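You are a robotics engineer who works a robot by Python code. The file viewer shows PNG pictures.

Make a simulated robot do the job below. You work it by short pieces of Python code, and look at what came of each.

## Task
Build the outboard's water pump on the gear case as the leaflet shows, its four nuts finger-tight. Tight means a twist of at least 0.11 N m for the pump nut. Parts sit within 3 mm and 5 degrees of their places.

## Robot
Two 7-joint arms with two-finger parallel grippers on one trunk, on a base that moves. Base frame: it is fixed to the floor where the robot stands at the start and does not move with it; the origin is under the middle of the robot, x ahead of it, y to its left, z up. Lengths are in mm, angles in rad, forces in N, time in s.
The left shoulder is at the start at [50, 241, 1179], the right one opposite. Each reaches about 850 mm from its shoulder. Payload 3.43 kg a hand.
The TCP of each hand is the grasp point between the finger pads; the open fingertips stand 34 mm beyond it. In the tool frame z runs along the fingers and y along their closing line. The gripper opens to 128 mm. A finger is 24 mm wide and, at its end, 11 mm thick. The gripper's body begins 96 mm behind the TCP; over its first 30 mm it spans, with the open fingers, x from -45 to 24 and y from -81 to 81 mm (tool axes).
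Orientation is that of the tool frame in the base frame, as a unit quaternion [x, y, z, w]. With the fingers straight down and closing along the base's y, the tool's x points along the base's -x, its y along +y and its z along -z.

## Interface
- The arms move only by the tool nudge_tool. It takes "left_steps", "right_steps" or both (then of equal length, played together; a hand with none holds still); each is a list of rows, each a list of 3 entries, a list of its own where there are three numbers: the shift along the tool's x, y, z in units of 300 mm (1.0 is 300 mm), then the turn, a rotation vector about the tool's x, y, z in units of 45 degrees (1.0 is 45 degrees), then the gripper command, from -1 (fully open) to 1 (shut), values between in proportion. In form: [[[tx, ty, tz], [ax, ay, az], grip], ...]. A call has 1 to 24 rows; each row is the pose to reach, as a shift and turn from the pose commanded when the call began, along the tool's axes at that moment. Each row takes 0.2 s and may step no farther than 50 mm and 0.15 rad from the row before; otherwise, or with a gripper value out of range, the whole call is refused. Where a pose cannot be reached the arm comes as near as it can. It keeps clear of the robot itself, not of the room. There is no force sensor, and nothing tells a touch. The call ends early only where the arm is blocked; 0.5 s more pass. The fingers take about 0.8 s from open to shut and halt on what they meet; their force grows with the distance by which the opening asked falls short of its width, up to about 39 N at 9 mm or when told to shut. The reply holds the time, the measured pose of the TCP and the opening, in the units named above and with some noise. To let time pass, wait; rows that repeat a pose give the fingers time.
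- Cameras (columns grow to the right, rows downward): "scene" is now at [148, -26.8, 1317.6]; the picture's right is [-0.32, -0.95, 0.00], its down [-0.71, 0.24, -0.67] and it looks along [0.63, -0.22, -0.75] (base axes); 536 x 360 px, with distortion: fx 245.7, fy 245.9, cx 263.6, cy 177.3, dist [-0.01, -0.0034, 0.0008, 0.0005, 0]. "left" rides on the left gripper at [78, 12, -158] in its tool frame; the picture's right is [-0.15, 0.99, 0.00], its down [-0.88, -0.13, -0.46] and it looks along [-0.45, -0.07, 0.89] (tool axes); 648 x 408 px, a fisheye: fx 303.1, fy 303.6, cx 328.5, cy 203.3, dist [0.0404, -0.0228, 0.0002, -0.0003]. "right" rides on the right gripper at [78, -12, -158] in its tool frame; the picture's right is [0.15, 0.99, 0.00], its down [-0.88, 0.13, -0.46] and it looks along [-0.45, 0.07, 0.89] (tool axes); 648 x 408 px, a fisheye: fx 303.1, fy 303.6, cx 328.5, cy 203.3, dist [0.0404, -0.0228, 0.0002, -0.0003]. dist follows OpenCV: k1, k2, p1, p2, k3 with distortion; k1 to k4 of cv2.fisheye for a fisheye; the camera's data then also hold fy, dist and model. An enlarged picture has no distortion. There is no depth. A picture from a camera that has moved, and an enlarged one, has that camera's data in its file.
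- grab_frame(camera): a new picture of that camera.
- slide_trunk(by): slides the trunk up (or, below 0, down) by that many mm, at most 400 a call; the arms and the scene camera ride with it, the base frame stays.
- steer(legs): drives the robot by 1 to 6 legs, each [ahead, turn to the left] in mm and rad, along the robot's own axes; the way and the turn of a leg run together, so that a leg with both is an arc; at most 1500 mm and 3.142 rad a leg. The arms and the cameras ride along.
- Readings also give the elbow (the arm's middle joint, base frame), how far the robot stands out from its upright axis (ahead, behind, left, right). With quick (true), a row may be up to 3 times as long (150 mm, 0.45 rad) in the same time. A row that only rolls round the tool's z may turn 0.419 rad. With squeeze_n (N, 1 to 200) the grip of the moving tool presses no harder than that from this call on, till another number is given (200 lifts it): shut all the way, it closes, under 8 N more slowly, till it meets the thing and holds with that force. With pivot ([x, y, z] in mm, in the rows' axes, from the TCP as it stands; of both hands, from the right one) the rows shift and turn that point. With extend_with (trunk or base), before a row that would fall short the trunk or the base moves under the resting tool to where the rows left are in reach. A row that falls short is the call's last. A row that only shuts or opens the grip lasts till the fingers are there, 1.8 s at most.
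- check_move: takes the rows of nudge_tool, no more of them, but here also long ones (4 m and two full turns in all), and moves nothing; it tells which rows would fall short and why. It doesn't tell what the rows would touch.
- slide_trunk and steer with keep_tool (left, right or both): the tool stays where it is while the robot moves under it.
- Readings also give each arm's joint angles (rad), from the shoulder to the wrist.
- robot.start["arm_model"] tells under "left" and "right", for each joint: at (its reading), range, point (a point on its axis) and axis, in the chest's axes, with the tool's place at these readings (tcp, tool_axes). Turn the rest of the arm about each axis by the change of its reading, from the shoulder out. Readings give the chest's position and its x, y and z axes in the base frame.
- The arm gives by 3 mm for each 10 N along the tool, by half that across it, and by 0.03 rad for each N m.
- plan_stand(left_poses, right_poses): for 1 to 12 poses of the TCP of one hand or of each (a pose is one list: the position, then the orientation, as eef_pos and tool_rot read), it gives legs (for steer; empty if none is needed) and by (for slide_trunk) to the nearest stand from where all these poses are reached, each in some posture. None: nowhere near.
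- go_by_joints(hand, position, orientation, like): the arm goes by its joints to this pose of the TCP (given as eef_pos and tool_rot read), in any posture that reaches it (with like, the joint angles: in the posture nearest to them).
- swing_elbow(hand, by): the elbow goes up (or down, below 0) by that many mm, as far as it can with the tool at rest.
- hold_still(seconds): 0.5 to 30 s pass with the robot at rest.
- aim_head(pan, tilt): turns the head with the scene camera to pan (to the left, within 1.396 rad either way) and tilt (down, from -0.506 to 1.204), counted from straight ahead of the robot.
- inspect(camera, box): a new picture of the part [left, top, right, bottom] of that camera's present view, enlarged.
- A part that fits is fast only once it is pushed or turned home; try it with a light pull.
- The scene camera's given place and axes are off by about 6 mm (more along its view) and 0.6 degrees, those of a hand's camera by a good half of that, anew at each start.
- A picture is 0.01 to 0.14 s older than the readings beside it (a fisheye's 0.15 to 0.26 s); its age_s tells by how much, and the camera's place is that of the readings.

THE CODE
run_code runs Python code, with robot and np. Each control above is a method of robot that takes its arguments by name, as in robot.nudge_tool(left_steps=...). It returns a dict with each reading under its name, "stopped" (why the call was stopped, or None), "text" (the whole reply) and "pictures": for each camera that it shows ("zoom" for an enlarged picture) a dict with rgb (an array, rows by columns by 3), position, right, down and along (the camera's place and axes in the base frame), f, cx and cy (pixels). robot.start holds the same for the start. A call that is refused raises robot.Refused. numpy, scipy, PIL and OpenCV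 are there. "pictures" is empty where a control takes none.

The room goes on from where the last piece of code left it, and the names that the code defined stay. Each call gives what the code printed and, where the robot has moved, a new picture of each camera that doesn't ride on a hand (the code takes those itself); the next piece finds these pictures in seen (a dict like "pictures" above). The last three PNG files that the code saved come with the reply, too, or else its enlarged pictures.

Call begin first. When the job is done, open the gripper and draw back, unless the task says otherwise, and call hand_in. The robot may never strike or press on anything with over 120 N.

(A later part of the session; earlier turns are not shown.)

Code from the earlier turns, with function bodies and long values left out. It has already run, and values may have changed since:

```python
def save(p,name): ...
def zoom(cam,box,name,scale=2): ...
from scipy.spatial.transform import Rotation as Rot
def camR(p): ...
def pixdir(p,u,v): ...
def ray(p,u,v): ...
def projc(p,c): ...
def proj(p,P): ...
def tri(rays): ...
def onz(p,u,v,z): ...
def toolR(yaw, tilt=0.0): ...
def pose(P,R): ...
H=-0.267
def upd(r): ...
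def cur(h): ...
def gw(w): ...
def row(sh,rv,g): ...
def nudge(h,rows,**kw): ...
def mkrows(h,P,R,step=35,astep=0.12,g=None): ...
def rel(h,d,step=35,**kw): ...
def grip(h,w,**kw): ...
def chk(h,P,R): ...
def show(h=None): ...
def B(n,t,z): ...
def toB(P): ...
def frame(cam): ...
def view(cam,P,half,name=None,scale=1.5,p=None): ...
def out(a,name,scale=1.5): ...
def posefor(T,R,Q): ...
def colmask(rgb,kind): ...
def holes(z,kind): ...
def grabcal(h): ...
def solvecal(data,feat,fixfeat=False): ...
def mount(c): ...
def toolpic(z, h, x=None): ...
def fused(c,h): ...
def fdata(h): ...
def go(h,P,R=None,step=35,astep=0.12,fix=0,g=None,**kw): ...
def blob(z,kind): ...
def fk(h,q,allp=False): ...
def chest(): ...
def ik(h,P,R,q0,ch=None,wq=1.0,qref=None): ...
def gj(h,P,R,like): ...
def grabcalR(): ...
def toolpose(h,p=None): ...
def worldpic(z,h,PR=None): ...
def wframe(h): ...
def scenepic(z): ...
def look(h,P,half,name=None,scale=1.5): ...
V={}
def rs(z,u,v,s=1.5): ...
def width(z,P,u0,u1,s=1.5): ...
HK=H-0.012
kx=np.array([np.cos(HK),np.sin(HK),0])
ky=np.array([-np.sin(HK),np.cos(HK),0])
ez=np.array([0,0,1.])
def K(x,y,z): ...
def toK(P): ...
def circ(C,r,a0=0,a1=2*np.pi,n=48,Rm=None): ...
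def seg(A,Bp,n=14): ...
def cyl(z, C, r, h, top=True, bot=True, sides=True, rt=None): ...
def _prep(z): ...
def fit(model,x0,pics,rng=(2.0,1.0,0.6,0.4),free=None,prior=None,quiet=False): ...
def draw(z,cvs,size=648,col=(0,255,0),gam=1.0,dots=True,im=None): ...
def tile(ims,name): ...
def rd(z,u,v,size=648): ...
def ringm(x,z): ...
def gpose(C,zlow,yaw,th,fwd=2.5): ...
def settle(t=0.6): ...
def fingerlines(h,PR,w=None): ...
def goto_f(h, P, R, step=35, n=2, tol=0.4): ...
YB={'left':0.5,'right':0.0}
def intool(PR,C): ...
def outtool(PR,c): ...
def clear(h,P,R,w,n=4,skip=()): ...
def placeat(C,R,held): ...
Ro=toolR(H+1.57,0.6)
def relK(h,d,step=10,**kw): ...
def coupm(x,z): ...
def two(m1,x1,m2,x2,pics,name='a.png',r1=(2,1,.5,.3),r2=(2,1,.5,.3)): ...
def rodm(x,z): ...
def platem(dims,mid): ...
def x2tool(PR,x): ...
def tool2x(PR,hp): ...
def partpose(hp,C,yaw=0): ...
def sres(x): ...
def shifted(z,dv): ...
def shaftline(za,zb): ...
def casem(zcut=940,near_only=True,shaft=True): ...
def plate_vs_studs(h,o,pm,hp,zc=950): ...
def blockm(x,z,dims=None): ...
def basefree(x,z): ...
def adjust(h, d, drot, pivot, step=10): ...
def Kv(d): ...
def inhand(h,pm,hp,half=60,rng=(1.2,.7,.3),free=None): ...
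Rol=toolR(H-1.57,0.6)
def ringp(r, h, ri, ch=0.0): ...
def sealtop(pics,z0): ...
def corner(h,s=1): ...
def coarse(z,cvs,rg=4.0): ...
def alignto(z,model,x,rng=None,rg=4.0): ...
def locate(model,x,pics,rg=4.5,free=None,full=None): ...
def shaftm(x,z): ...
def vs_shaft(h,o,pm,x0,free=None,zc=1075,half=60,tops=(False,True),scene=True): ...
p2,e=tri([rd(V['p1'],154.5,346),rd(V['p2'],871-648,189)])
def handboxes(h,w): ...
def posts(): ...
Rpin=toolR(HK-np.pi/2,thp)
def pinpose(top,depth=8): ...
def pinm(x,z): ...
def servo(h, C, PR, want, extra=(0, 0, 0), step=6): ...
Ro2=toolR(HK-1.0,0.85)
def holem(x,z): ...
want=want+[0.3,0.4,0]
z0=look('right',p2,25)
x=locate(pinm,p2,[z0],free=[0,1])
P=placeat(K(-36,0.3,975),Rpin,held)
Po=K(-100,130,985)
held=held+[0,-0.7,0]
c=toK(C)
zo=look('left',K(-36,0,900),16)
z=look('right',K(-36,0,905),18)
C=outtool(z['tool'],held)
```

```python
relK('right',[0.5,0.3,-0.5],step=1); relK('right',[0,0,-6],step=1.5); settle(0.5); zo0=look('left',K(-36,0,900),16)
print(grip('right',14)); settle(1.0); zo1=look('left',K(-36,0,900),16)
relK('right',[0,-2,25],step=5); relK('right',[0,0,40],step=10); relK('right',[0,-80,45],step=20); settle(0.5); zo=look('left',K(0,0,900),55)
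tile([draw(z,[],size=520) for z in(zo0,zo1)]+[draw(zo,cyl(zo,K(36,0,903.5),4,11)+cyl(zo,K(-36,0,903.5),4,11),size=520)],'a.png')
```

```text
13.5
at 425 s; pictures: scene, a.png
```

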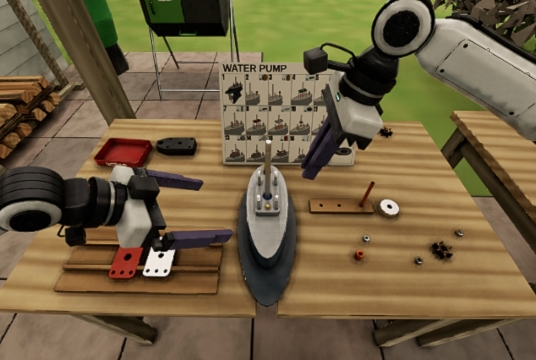

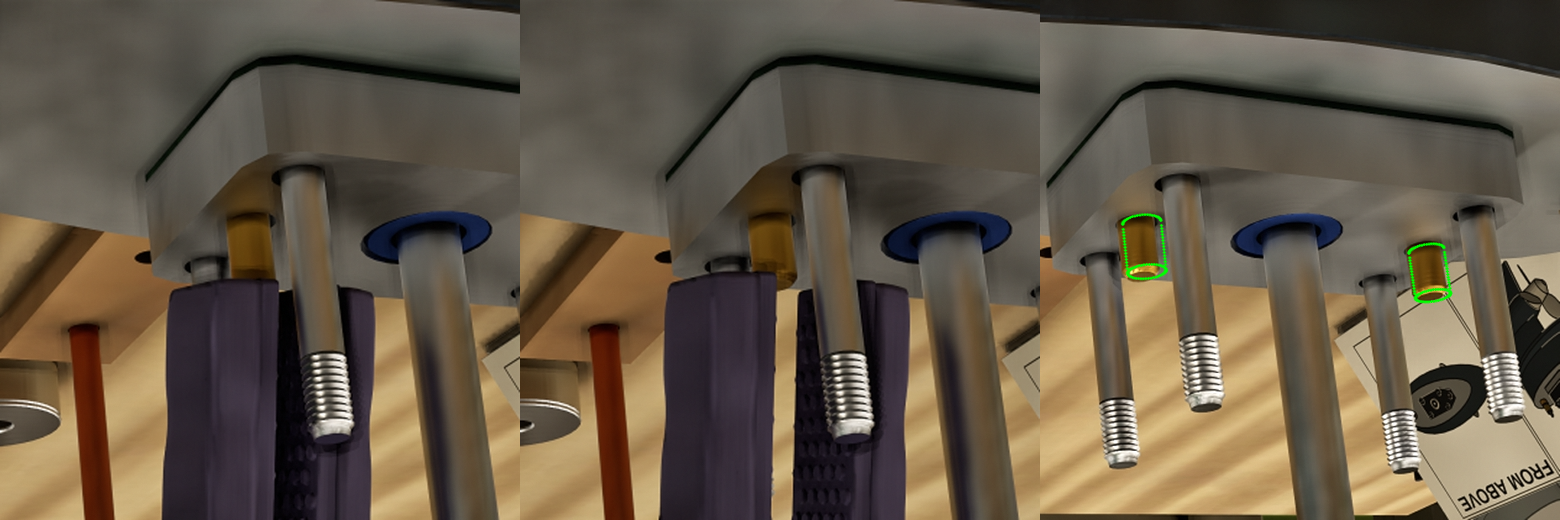

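```python
go('right',B(715,-270,1130),toolR(H,0.2),g=-1); go('right',B(722,-265,1130),Ro)
rd_=B(596.9,225.5,819.5); yr=H+0.004
P,R=gpose(rd_,814.5,yr-np.pi/2,0.6,fwd=2)
go('left',P+[0,0,90],R,g=gw(112)); print(goto_f('left',P+[0,0,25],R,n=1,step=20)); settle()
pm0=platem(None,True); z=look('left',rd_,60)
x=fit(pm0,[*rd_,0,0,0.8,94.3,58.5,9,4.6],[z],free=[0,1,5,6,7,8,9],rng=(2.5,1.5,.7,.3)); print(toB(x[:3]),x[3:])
out(draw(z,pm0(x,z)+fingerlines('left',z['tool'])),'a.png',1); show('left')
```

```text
go err left [0.72 5.47 3.16] 0.008
(array([-0.81, -1.5 ,  0.7 ]), array([ 0.02, -0.25, -0.23]))
  fit median res 0.05, used 1.00
[597.11 226.4  819.5 ] [ 0.    0.    1.08 94.54 58.62  8.96  4.54]
left [638.2, 69.1, 873.9] [0.76, 0.579, -0.233, 0.18] w 111.9 j [0.782, 1.342, -1.175, 1.724, 1.977, -1.075, -1.468] elb [433.5, 350.5, 1176.3]
base [186.0, -145.4, -0.251] chest [185.8, -144.0, 1230.8] t 436.3
at 436 s; pictures: scene, a.png
```

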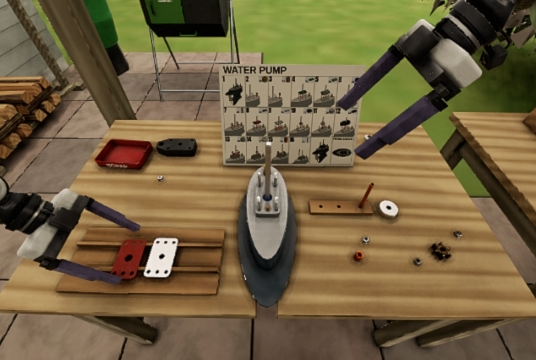

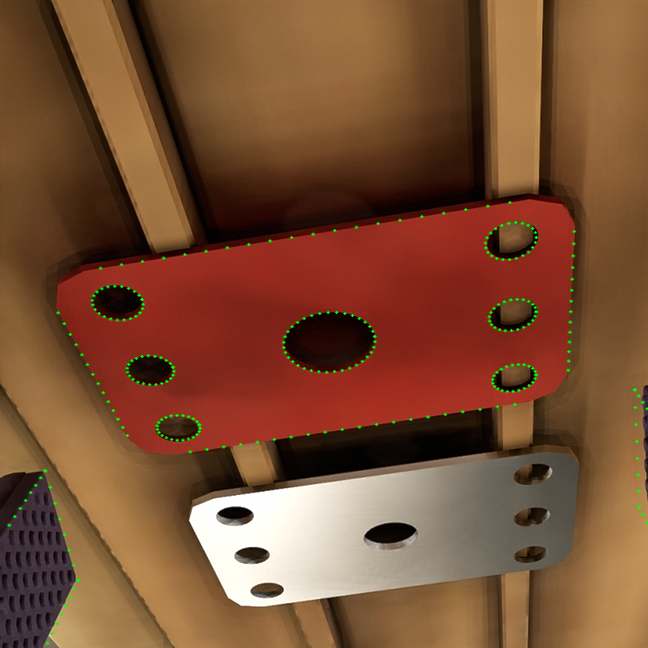

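```python
def pickplate(x,pm,zlow,fwd=2,sq=18):
    C=x[:3].copy(); P,R=gpose(C,zlow,HK+x[5]/50-np.pi/2,0.6,fwd=fwd); P=P-R.apply([0,YB['left'],0])
    print(goto_f('left',P+[0,0,8],R,step=10,n=1)); print(goto_f('left',P,R,step=5,n=1)); print(grip('left',0,squeeze_n=sq)); settle()
    z0=look('left',C,60); x0=fit(pm,[*C,0,0,x[5]],[z0],free=[0,1,3,4,5],rng=(1.5,.7,.3)); print(toB(x0[:3]),x0[3:]); hp=x2tool(z0['tool'],x0); print(hp[0])
    rel('left',[0,0,10],step=4); rel('left',[0,0,40],step=15); settle()
    a,sl,z=inhand('left',pm,hp); out(draw(z,pm(a,z)),'b.png',1); return x2tool(z['tool'],a)
rm=platem((94.4,58.5,8.96,4.55),True)
hp=pickplate(x,rm,814.5)
P,R=partpose(hp,K(0,0.7,1092))
go('left',B(640,180,1000),R); go('left',B(700,60,1135),R); go('left',P+[0,0,10],R,step=25); print(goto_f('left',P,R,step=10,n=1)); settle(); show()
a,b,d=vs_shaft('left','right',rm,lambda PR:tool2x(PR,hp),zc=1078)
```

```text
(array([ 0.51, -1.95, -1.58]), array([0.04, 0.23, 0.02]))
(array([0.61, 1.35, 0.26]), array([ 0.11,  0.13, -0.01]))
93.2
  fit median res 0.05, used 1.00
[597.03 226.1  819.5 ] [-0.14  0.42  0.77]
[ 5.67  0.68 32.21]
  at [-129.74  323.28  869.31] [-0.06  0.36  0.78] slip [ 0.08  0.26  0.15  0.08 -0.07  0.05]
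(array([-0.03,  0.8 ,  1.22]), array([0.03, 0.08, 0.27]))
left [673.4, -273.9, 1121.7] [0.762, 0.577, -0.231, 0.182] w 93.2 j [1.457, 0.429, -1.126, 1.485, 1.733, -1.44, -0.546] elb [602.1, 117.1, 1206.2]
right [624.8, -445.9, 1131.3] [-0.578, 0.761, 0.179, 0.234] w 127.7 j [1.401, 0.843, -1.012, 1.538, 1.902, -1.602, -0.812] elb [327.7, -657.4, 1204.8]
base [186.0, -145.4, -0.251] chest [185.0, -143.3, 1231.0] t 449.0
  fit median res 0.04, used 0.96
  fit median res 0.07, used 0.98
  view shift [ 0.86 -0.82]
  fit median res 0.22, used 0.73
  view shift [0.98 0.08]
  fit median res 0.05, used 0.99
part [  -0.04    1.06 1092.8 ] [-0.02  0.09  0.23] shaft [   0.11    0.96 1064.24] move [  0.15  -0.1  -28.55]
at 449 s; pictures: scene, b.png, a.png
```

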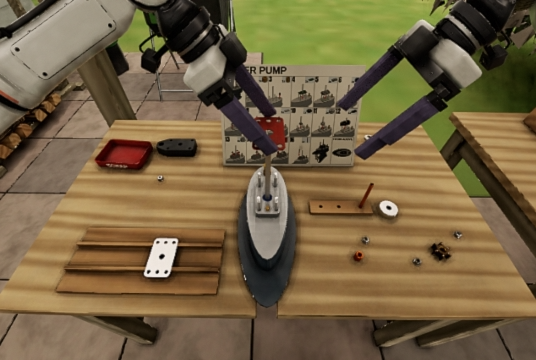

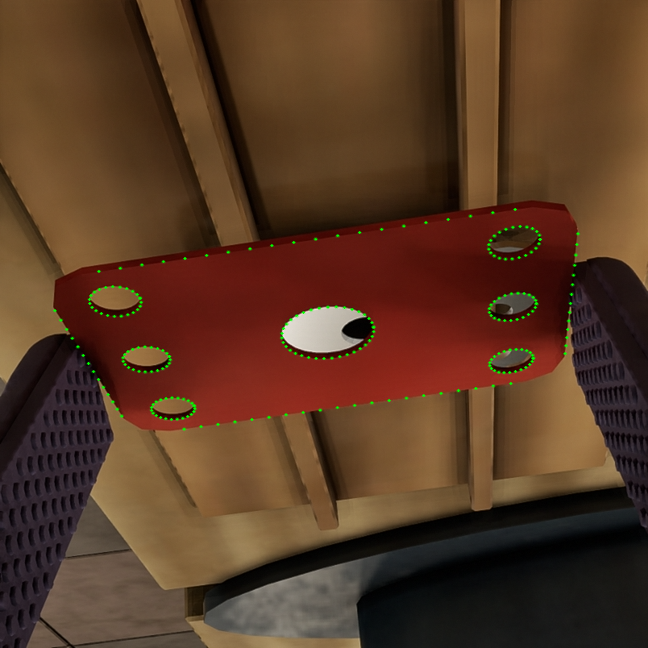

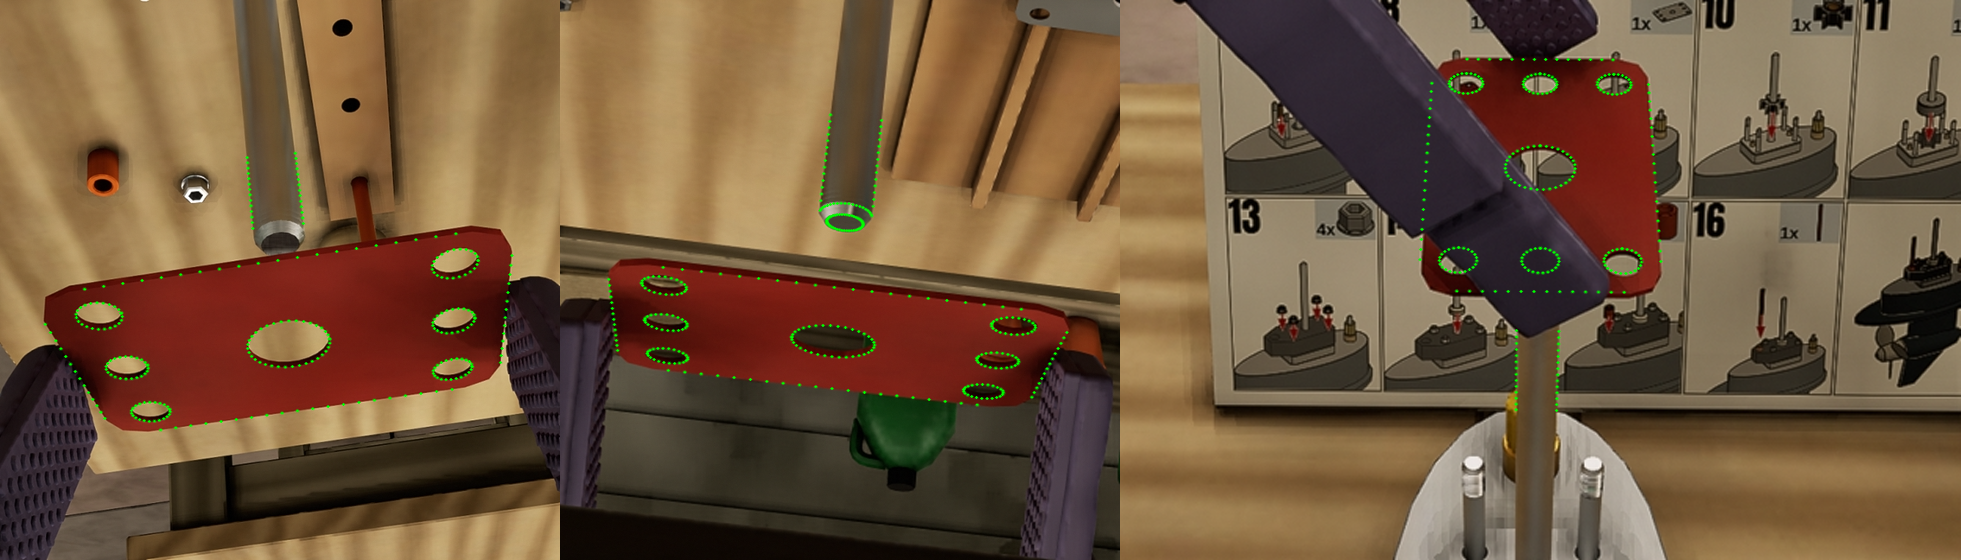

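```python
relK('left',[d[0],d[1],-18]); relK('left',[0,0,-20],step=4); settle(0.5); a,sl,z=inhand('left',rm,hp)
relK('left',[0,0,-50],step=10); settle(0.5); a,sl,z=inhand('left',rm,hp)
relK('left',[0,0,-50],step=10); go('right',B(722,-260,1030),Ro); settle()
def casem2(x,z):
    Rm=Rot.from_euler('z',HK+x[3]/50).as_matrix(); C=np.array(x[:3]); cv=[]
    side=np.sign(toK(z['position'])[1])
    for sx in(-1,1):
        c=C+Rm@[36*sx,20*side,0]; cv+=[circ(c,2.75,n=30)]+cyl(z,c-ez*2,3.95,13,top=False,bot=False)
    return cv
def plate_vs_studs(h,o,pm,hp,zc=950):
    zl=look(h,K(0,0,zc),60); zr=look(o,K(0,0,zc),60)
    a=fit(pm,tool2x(zl['tool'],hp),[zl],rng=(1.2,.7,.3)); zr=alignto(zr,pm,a)
    b=locate(casem2,[*K(0,0.7,939.5),0],[zl,zr],rg=3.5); d=toK(b[:3])-toK(a[:3]); dy=(b[3]-a[5])/50
    print('part',toK(a[:3]),a[3:],'case',toK(b[:3]),b[3].round(2),'move',d,'yaw deg',round(np.degrees(dy),2))
    tile([draw(z,pm(a,z)+casem2(b,z)) for z in(zl,zr)],'a.png'); return a,b,d,dy
a,b,d,dy=plate_vs_studs('left','right',rm,hp)
```

```text
at [   0.45    2.58 1056.  ] [-0.06  0.1   0.18] slip [-0.05 -0.15 -0.06 -0.05  0.02 -0.  ]
  at [   0.2     1.75 1005.11] [-0.06  0.11  0.26] slip [-0.05 -0.12 -0.04 -0.01  0.    0.04]
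  fit median res 0.04, used 0.92
  fit median res 0.09, used 0.92
  view shift [ 0.62 -1.19]
  fit median res 0.08, used 0.89
part [  1.83   2.15 952.59] [-0.05  0.11  0.18] case [  0.21   0.89 938.94] -0.01 move [ -1.62  -1.26 -13.65] yaw deg -0.21
at 457 s; pictures: scene, a.png
```

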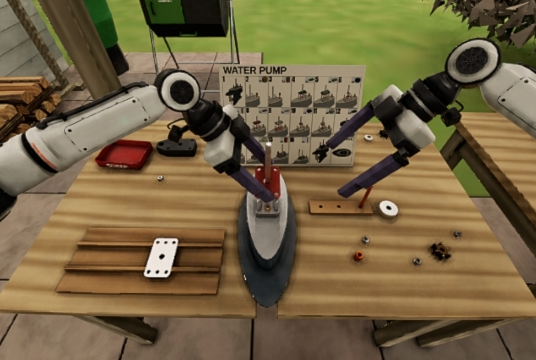

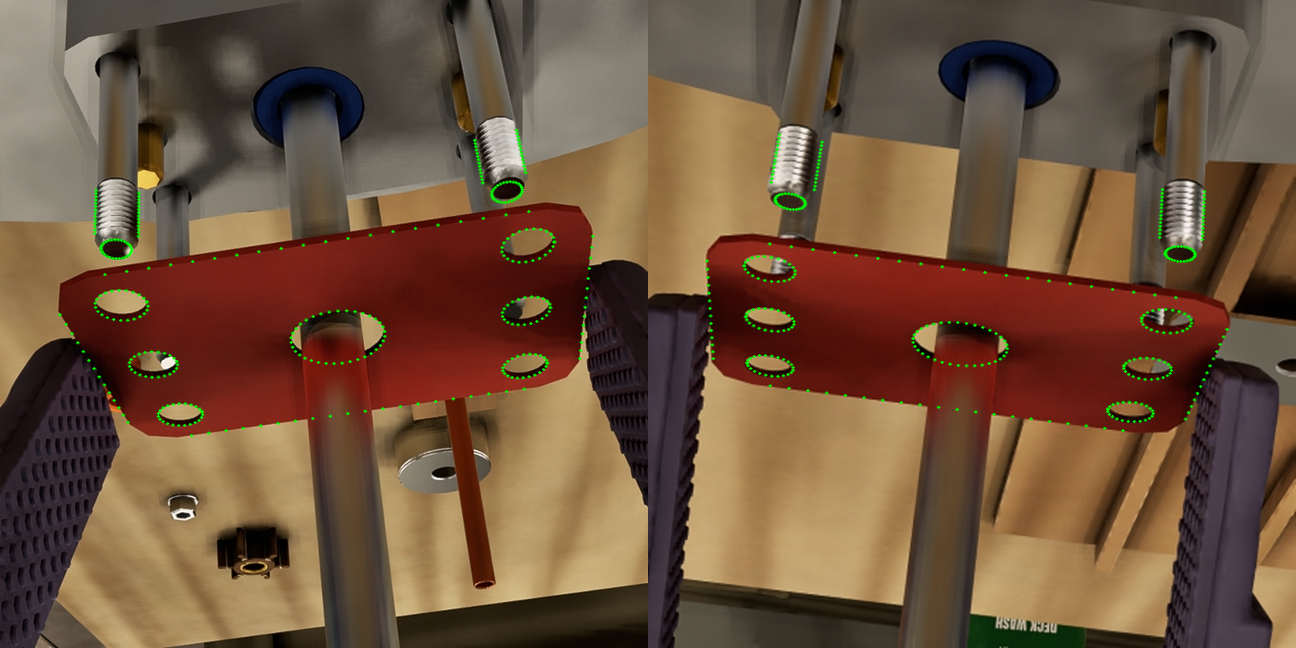

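```python
adjust('left',Kv([d[0],d[1],-1.5]),[0,0,dy*0.7],a[:3]); settle()
a,b,d,dy=plate_vs_studs('left','right',rm,hp)
```

```text
fit median res 0.04, used 0.92
  fit median res 0.08, used 0.92
  view shift [ 0.67 -0.32]
  fit median res 0.08, used 0.92
part [  0.63   1.23 952.27] [-0.07  0.1   0.17] case [  0.04   1.26 939.65] 0.03 move [ -0.59   0.03 -12.62] yaw deg -0.17
at 458 s; pictures: scene, a.png
```

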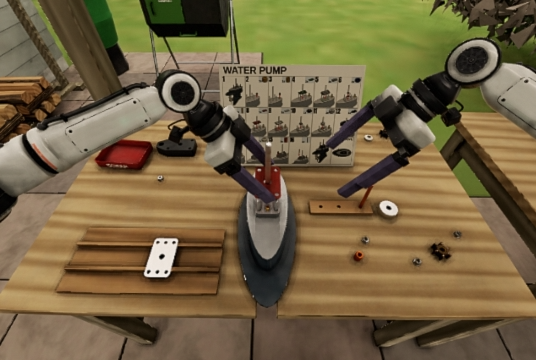

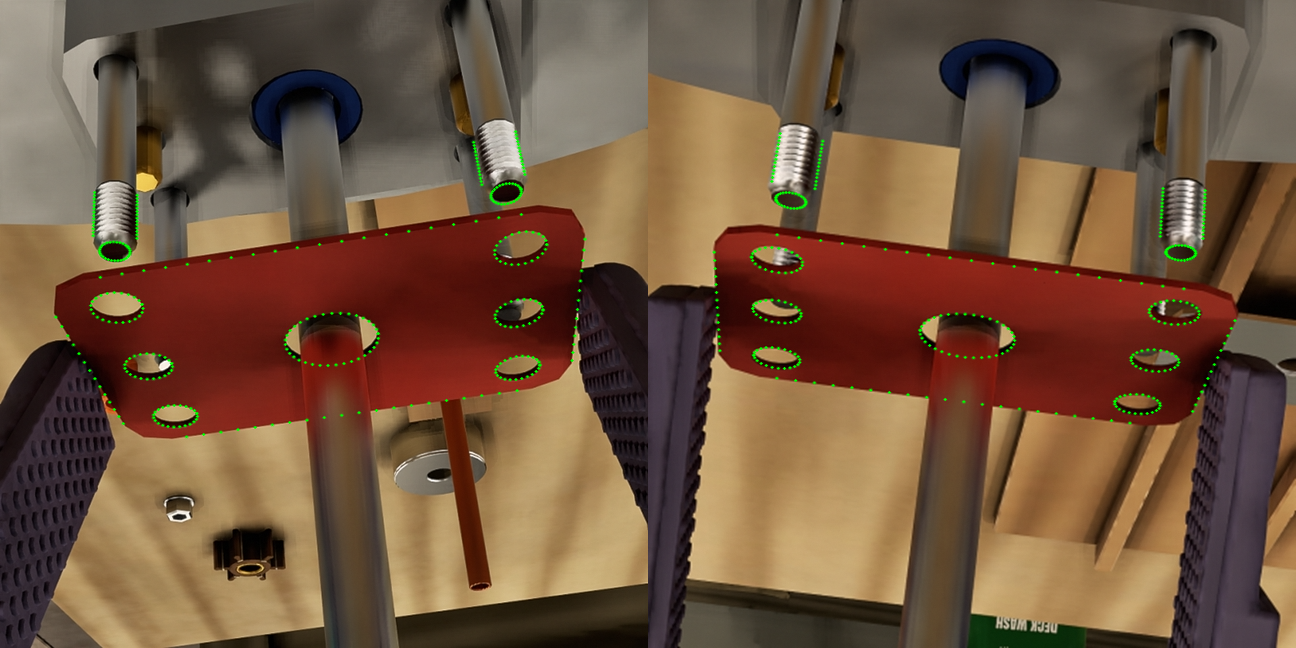

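```python
def lower(h,pm,hp,stages,lim=(0.8,2.5),step=3,**kw):
    tot=0
    for dz in stages:
        relK(h,[0,0,-dz],step=step); tot+=dz; settle(0.5); a,sl,z=inhand(h,pm,hp,**kw)
        if np.abs(sl[:3]).max()>lim[0] or np.abs(sl[3:]).max()>lim[1]: print('halt at',tot); break
    return a,sl,z,tot
relK('left',[d[0],d[1],-6]); a,sl,z,tot=lower('left',rm,hp,[14,21,13.5],lim=(1.5,2.5))
zr=look('right',K(0,0,900),60); tile([draw(z,[]),draw(zr,[])],'a.png')
```

```text
at [  0.65   0.26 934.06] [ 0.03 -0.13  0.46] slip [ 0.03  0.06  0.09  0.01 -0.02  0.09]
  at [ -0.61  -0.25 912.2 ] [-0.14  0.17 -0.09] slip [-0.07 -0.26 -0.14 -0.01  0.03 -0.09]
  at [  0.24   0.23 898.8 ] [-0.15  0.08  0.07] slip [-0.08 -0.33 -0.17 -0.01 -0.03 -0.  ]
at 465 s; pictures: scene, a.png
```

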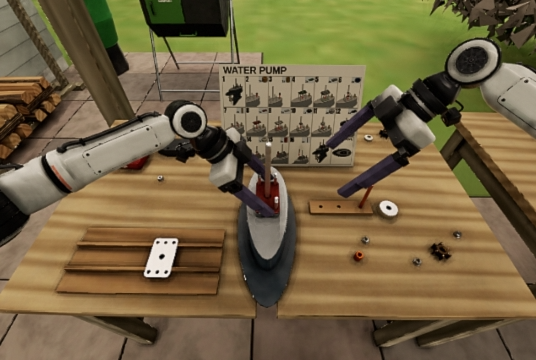

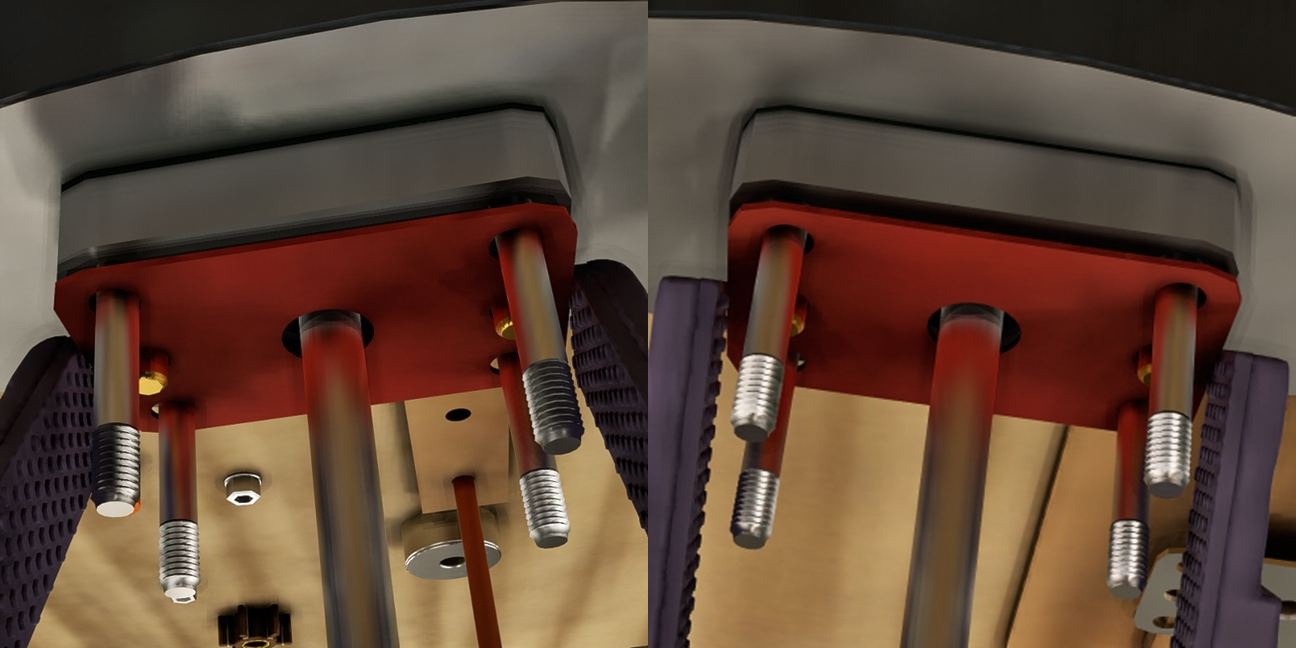

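```python
relK('left',[0,0,-1.2],step=1); print(grip('left',104)); relK('left',[0,0,15],step=8); relK('left',[0,110,70],step=25); settle()
zr=look('right',K(0,0,895),60)
wp=onz(V['r2'],801/1.5,561/1.5,820); print(toB(wp))
P,R=gpose(wp,814.5,H-np.pi/2,0.6,fwd=2)
go('left',P+[0,0,90],R,g=gw(114)); print(goto_f('left',P+[0,0,25],R,n=1,step=20)); settle()
z=look('left',wp,62); x0=np.array([*wp,0,0,0.6,94.3,58.5,6.6,4.55])
x=locate(lambda x,z:pm0(x,z),x0,[z],free=[0,1,5]); x=fit(pm0,x,[z],free=[0,1,5,6,7,8,9],rng=(1.5,.7,.3)); print(toB(x[:3]),x[3:])
tile([draw(zr,[]),draw(z,pm0(x,z)+fingerlines('left',z['tool']))],'a.png'); show('left')
```

```text
104.5
[602.47 150.69 820.  ]
(array([ 0.68, -0.39, -0.95]), array([-0.1 , -0.11,  0.27]))
  fit median res 0.10, used 0.99
  fit median res 0.05, used 0.99
[601.57 148.72 820.  ] [ 0.    0.    0.63 93.66 58.26  6.85  4.48]
left [624.1, -3.3, 873.2] [0.758, 0.581, -0.233, 0.182] w 114.1 j [0.796, 1.227, -1.173, 1.833, 1.819, -1.026, -1.216] elb [455.2, 327.9, 1154.3]
base [186.0, -145.4, -0.251] chest [185.5, -143.1, 1231.8] t 472.3
at 472 s; pictures: scene, a.png
```

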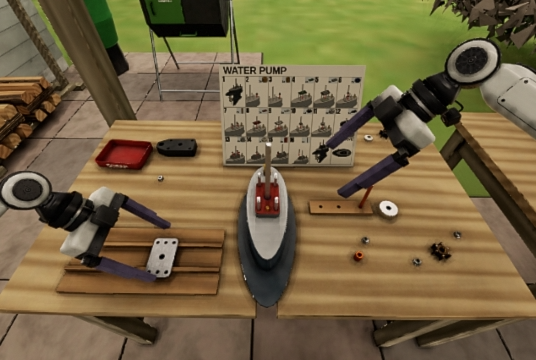

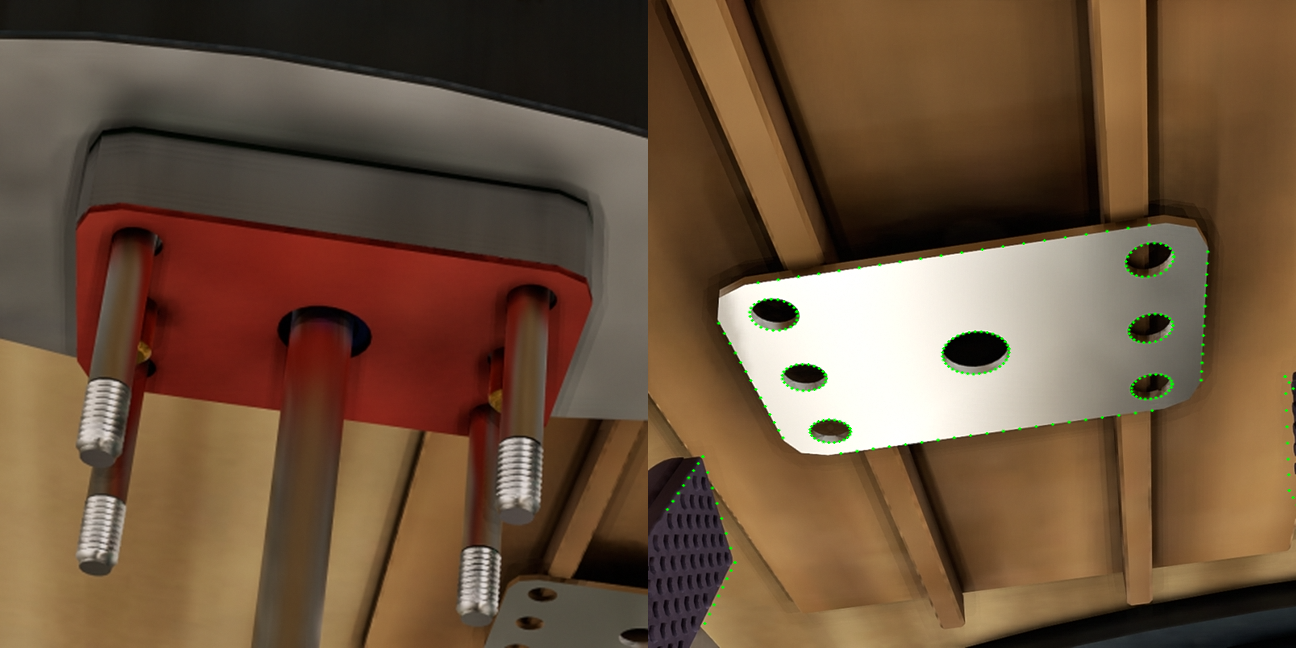

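```python
wm=platem((94.0,58.3,6.9,4.5),True)
hp=pickplate(x,wm,814.3,sq=25)
go('right',B(722,-265,1130),Ro)
P,R=partpose(hp,K(0,0.7,1092))
go('left',B(640,130,1000),R); go('left',B(700,50,1135),R); go('left',P+[0,0,10],R,step=25); print(goto_f('left',P,R,step=10,n=1)); settle(); show()
a,b,d=vs_shaft('left','right',wm,lambda PR:tool2x(PR,hp),zc=1078)
```

```text
(array([-0.47, -0.63,  0.14]), array([0.01, 0.38, 0.24]))
(array([0.71, 0.37, 0.62]), array([-0.11, -0.15, -0.34]))
93.3
  fit median res 0.05, used 0.99
[602.04 147.89 820.  ] [-0.38  0.47  0.03]
[ 6.38  0.68 31.48]
  at [-121.98  248.29  870.71] [-0.16  0.3   0.33] slip [ 0.29  0.86  0.6   0.15 -0.22  0.27]
(array([ 0.42, -1.01,  0.34]), array([0.11, 0.21, 0.25]))
left [672.8, -277.1, 1121.3] [0.763, 0.577, -0.233, 0.178] w 93.2 j [1.471, 0.419, -1.145, 1.464, 1.751, -1.436, -0.555] elb [599.8, 114.1, 1209.4]
right [627.3, -444.6, 1133.0] [-0.581, 0.758, 0.179, 0.235] w 127.7 j [1.4, 0.838, -1.005, 1.536, 1.897, -1.604, -0.815] elb [330.0, -653.8, 1206.6]
base [186.0, -145.4, -0.251] chest [184.9, -143.0, 1230.4] t 485.9
  fit median res 0.04, used 0.99
  fit median res 0.09, used 0.94
  view shift [ 1.21 -1.13]
  fit median res 0.15, used 0.72
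  view shift [ 1.04 -0.19]
  fit median res 0.06, used 0.99
part [   0.55   -0.1  1092.4 ] [0.1  0.23 0.19] shaft [  -0.19    1.04 1064.24] move [ -0.73   1.13 -28.17]
at 486 s; pictures: scene, b.png, a.png
```

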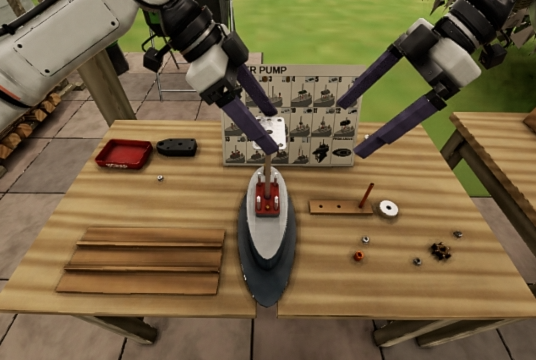

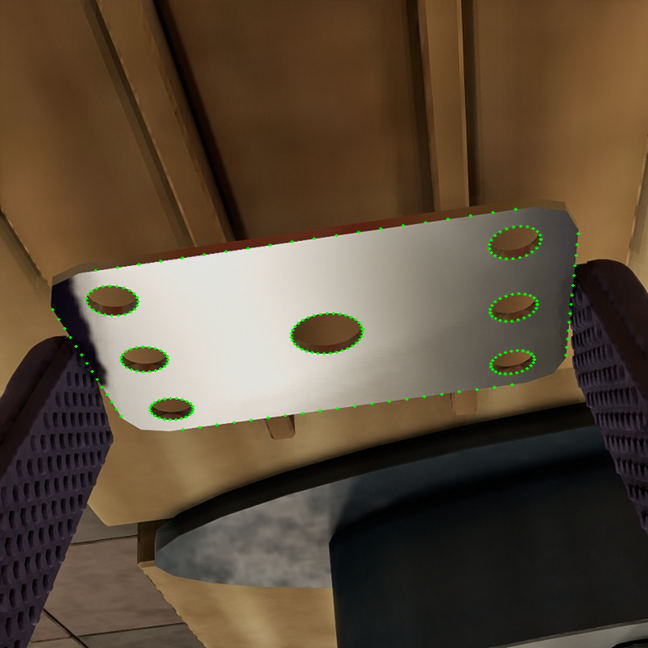

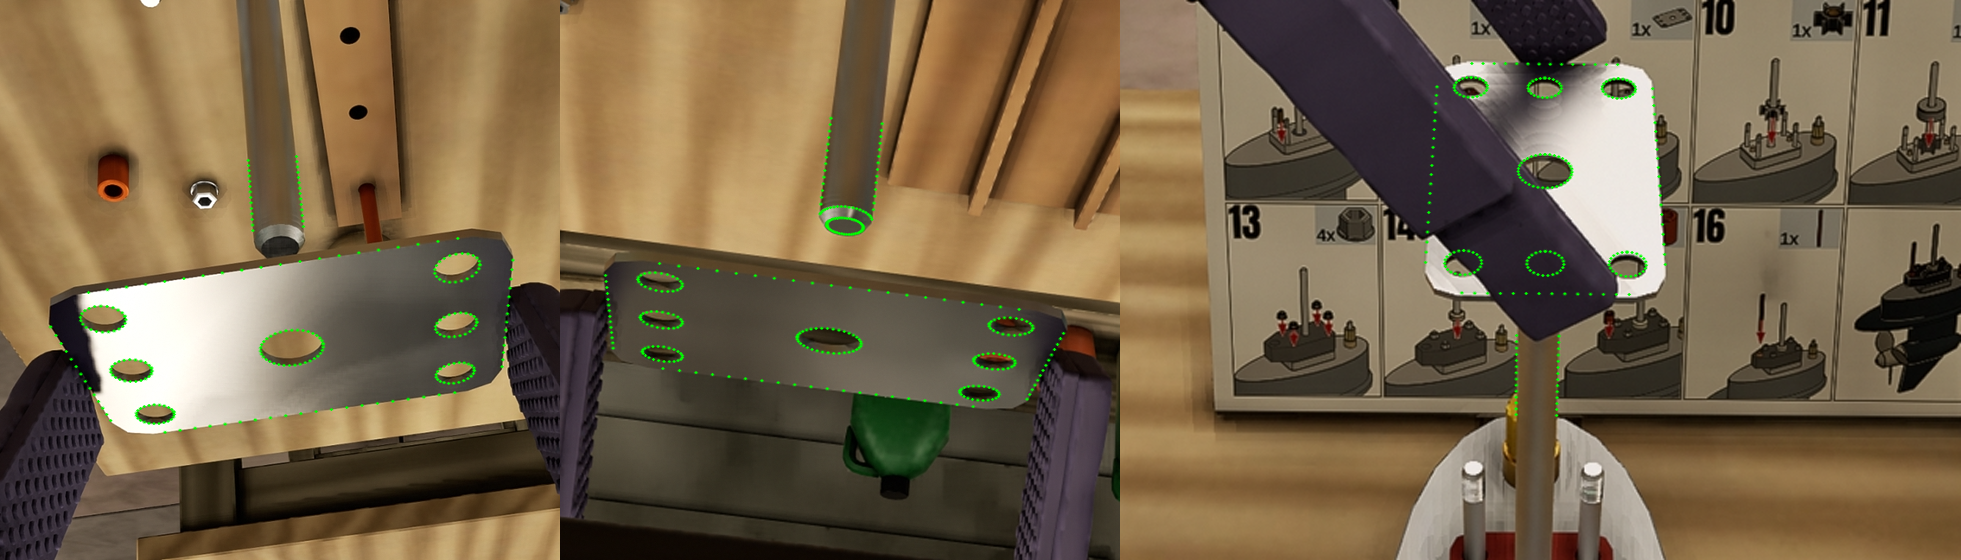

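```python
def xoff(z,a,za=-26,zb=-45):
    # sideways offset of the shaft from the part's centre, as the hand's own camera sees it
    C=np.array(a[:3]); dv=C-z['position']; e=np.cross(dv,ez); e/=np.linalg.norm(e)
    m=lambda y,zz: cyl(zz,C+y[0]*e+za*ez,5.95,za-zb,top=False,bot=False)
    y=fit(m,[0],[z],rng=(2,1,.5),quiet=True); return y[0]*e
def slide(h,pm,hp,stages,lim=(1.5,2.5),za=-26,zb=-45,gain=0.8,step=7,**kw):
    tot=0; c=np.zeros(3)
    for dz in stages:
        rel(h,c*gain-dz*ez,step=step); tot+=dz; settle(0.5); a,sl,z=inhand(h,pm,hp,**kw); c=xoff(z,a,za,zb); print('     off',c@kx,c@ky)
        if np.abs(sl[:3]).max()>lim[0] or np.abs(sl[3:]).max()>lim[1]: print('halt at',tot); break
        if np.linalg.norm(c)>2.5: c=c*0
    return a,sl,z,tot
relK('left',[d[0],d[1],-18]); relK('left',[0,0,-14],step=3)
a,sl,z,tot=slide('left',wm,hp,[4,25,26,26,26]); print(tot)
go('right',B(722,-260,1030),Ro); settle()
a,b,d,dy=plate_vs_studs('left','right',wm,hp)
```

```text
at [  -0.61    0.69 1056.6 ] [0.08 0.18 0.15] slip [ 0.04  0.02  0.01  0.02  0.03 -0.  ]
     off 0.5640762445494175 -0.04997025941230529
  at [   0.32    1.56 1032.74] [0.05 0.2  0.19] slip [0.07 0.06 0.05 0.02 0.01 0.03]
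     off -0.4824489075402089 0.04275513037474107
  at [   1.16    1.11 1005.94] [0.08 0.13 0.26] slip [ 0.08  0.12  0.1   0.03 -0.02  0.06]
     off -0.5438562690499559 0.04763890147104471
  at [ -0.43   0.57 979.08] [0.09 0.18 0.2 ] slip [0.08 0.08 0.07 0.03 0.   0.02]
     off 0.39887713647878986 -0.03522712855627964
  at [  0.47   1.56 953.38] [0.07 0.18 0.14] slip [0.07 0.07 0.06 0.03 0.01 0.03]
     off -0.10070473638242879 0.009000321682444874
107
  fit median res 0.04, used 0.95
  fit median res 0.09, used 0.90
  view shift [0.91 0.29]
  fit median res 0.07, used 0.90
part [  0.52   1.53 953.31] [0.11 0.19 0.22] case [  0.25   1.18 939.93] -0.02 move [ -0.27  -0.35 -13.38] yaw deg -0.27
at 497 s; pictures: scene, a.png
```

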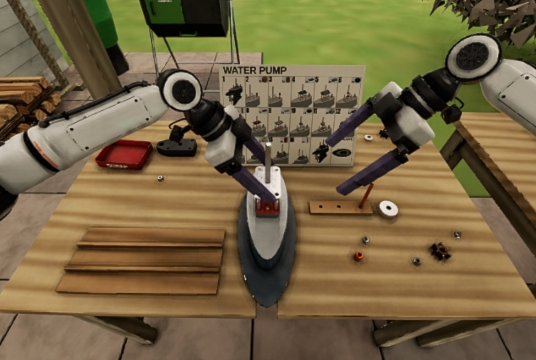

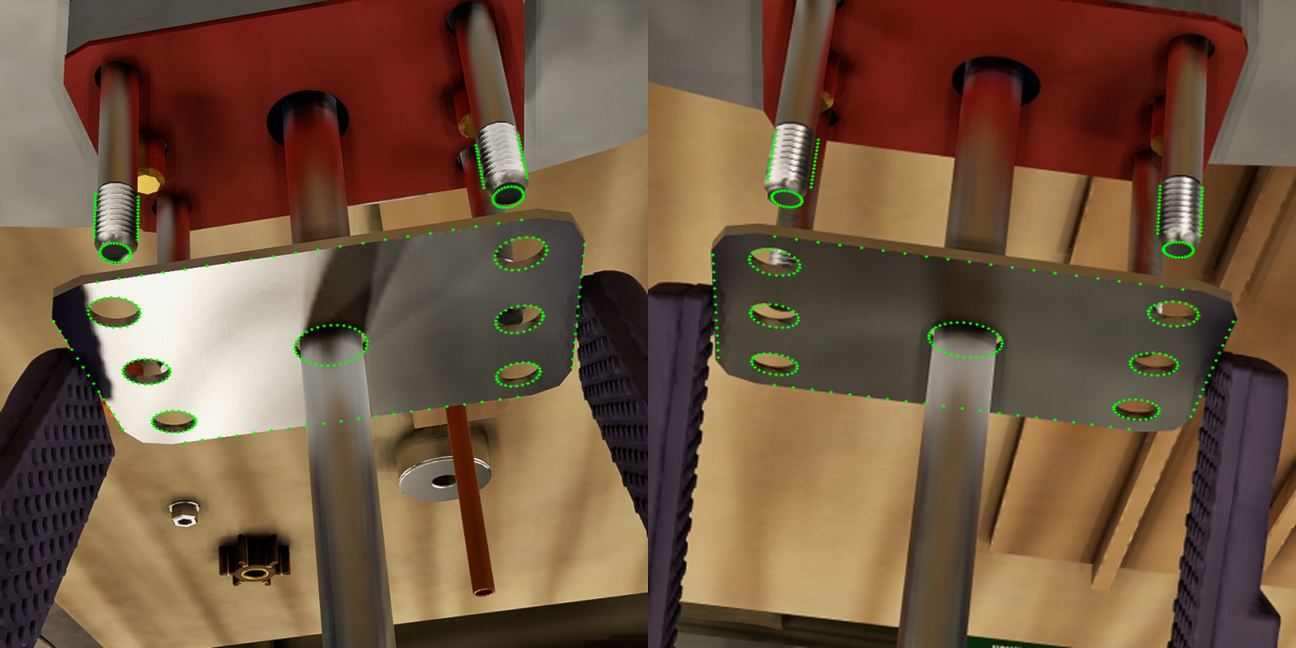

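```python
adjust('left',Kv([d[0],d[1],-6]),[0,0,dy*0.7],a[:3]); a,sl,z,tot=lower('left',wm,hp,[14,20,13.5],lim=(1.5,2.5))
zr=look('right',K(0,0,900),60); tile([draw(z,[]),draw(zr,[])],'a.png')
```

```text
at [ -1.35   1.28 933.11] [ 0.09  0.17 -0.24] slip [ 0.06  0.05  0.05  0.05 -0.02  0.03]
  at [  0.18   1.72 913.74] [ 0.07  0.21 -0.29] slip [ 0.05 -0.03 -0.02  0.04 -0.   -0.  ]
  at [ -0.13   1.34 900.78] [ 0.09  0.2  -0.28] slip [ 0.05  0.   -0.02  0.09 -0.01  0.02]
at 504 s; pictures: scene, a.png
```

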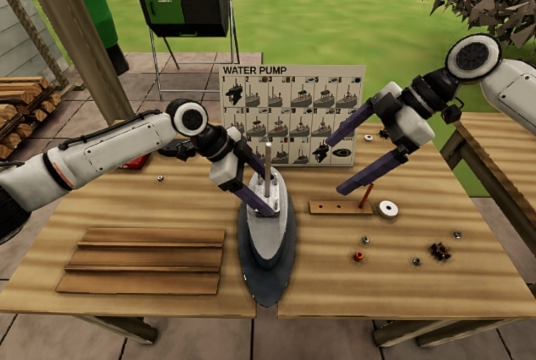

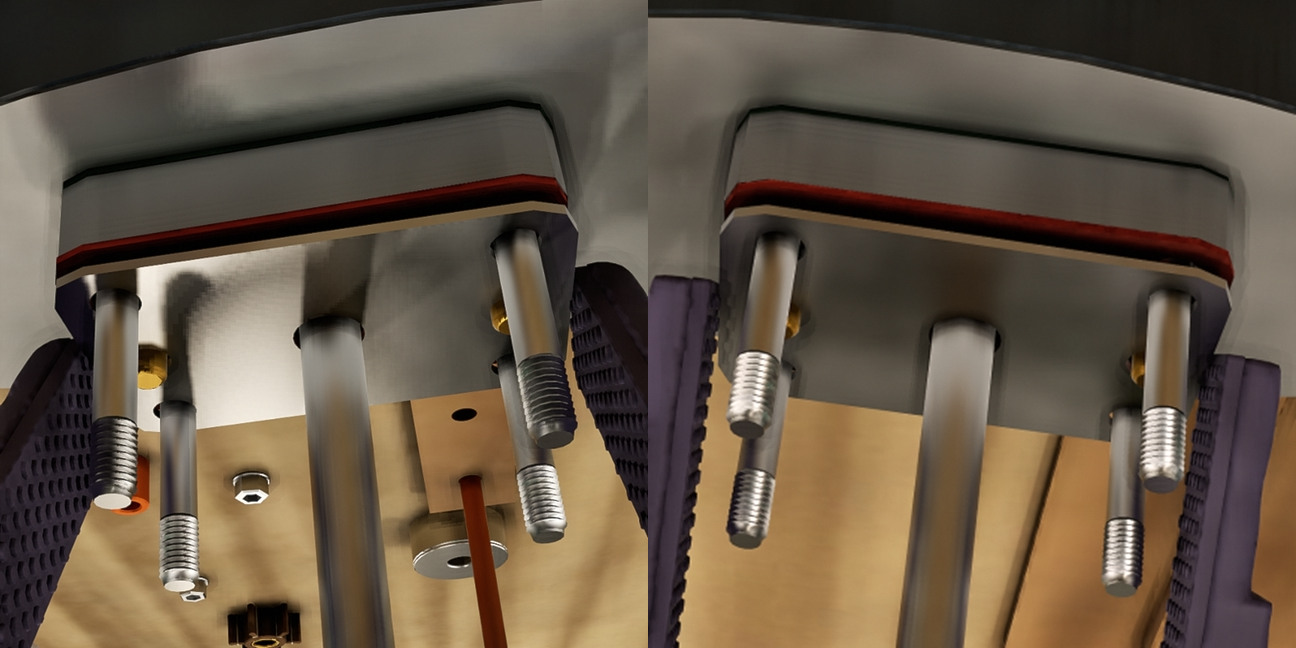

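```python
relK('left',[0,0,-1.2],step=1); print(grip('left',104)); relK('left',[0,0,15],step=8); relK('left',[0,110,70],step=25); settle()
zr=look('right',K(0,0,897),60); a=fit(wm,[*K(0,0,896),0,0,0],[zr],free=[0,1,3,4,5],rng=(2,1.2,.7,.3)); print(toK(a[:3]),a[3:])
go('left',B(700,100,1100),Rol)
s=wframe('scene'); im_=onz(s,388,132,815); sl_=onz(s,368.5,137,808); print(toB(im_),toB(sl_))
R=toolR(H,0.7); go('right',B(740,-330,1050),toolR(H+0.6,0.6)); print(chk('right',B(850,-470,980),R)); go('right',B(850,-470,980),R); settle()
V['i1']=look('right',(im_+sl_)/2,70); V['i1f']=wframe('right')
V['is']=look('scene',(im_+sl_)/2,70)
tile([draw(zr,wm(a,zr),size=500),draw(V['i1'],[],size=648)],'a.png'); out(V['i1f']['rgb'],'b.png',2); show()
```

```text
104.4
  fit median res 0.07, used 0.75
[  1.25   1.19 896.  ] [ 0.14  0.41 -0.28]
[1076.98 -544.26  815.  ] [1056.57 -469.49  808.  ]
every row is in reach
left [703.1, -90.5, 1100.6] [0.759, 0.581, -0.232, 0.181] w 104.4 j [1.372, 0.906, -1.084, 1.623, 1.918, -1.513, -0.848] elb [549.0, 253.8, 1199.1]
right [695.8, -679.4, 980.7] [0.123, 0.931, -0.047, 0.34] w 127.7 j [1.065, 1.066, -1.096, 1.583, 0.976, -0.983, 0.569] elb [252.0, -681.5, 1159.0]
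base [186.0, -145.4, -0.251] chest [184.9, -142.5, 1230.4] t 513.8
at 514 s; pictures: scene, a.png, b.png
```

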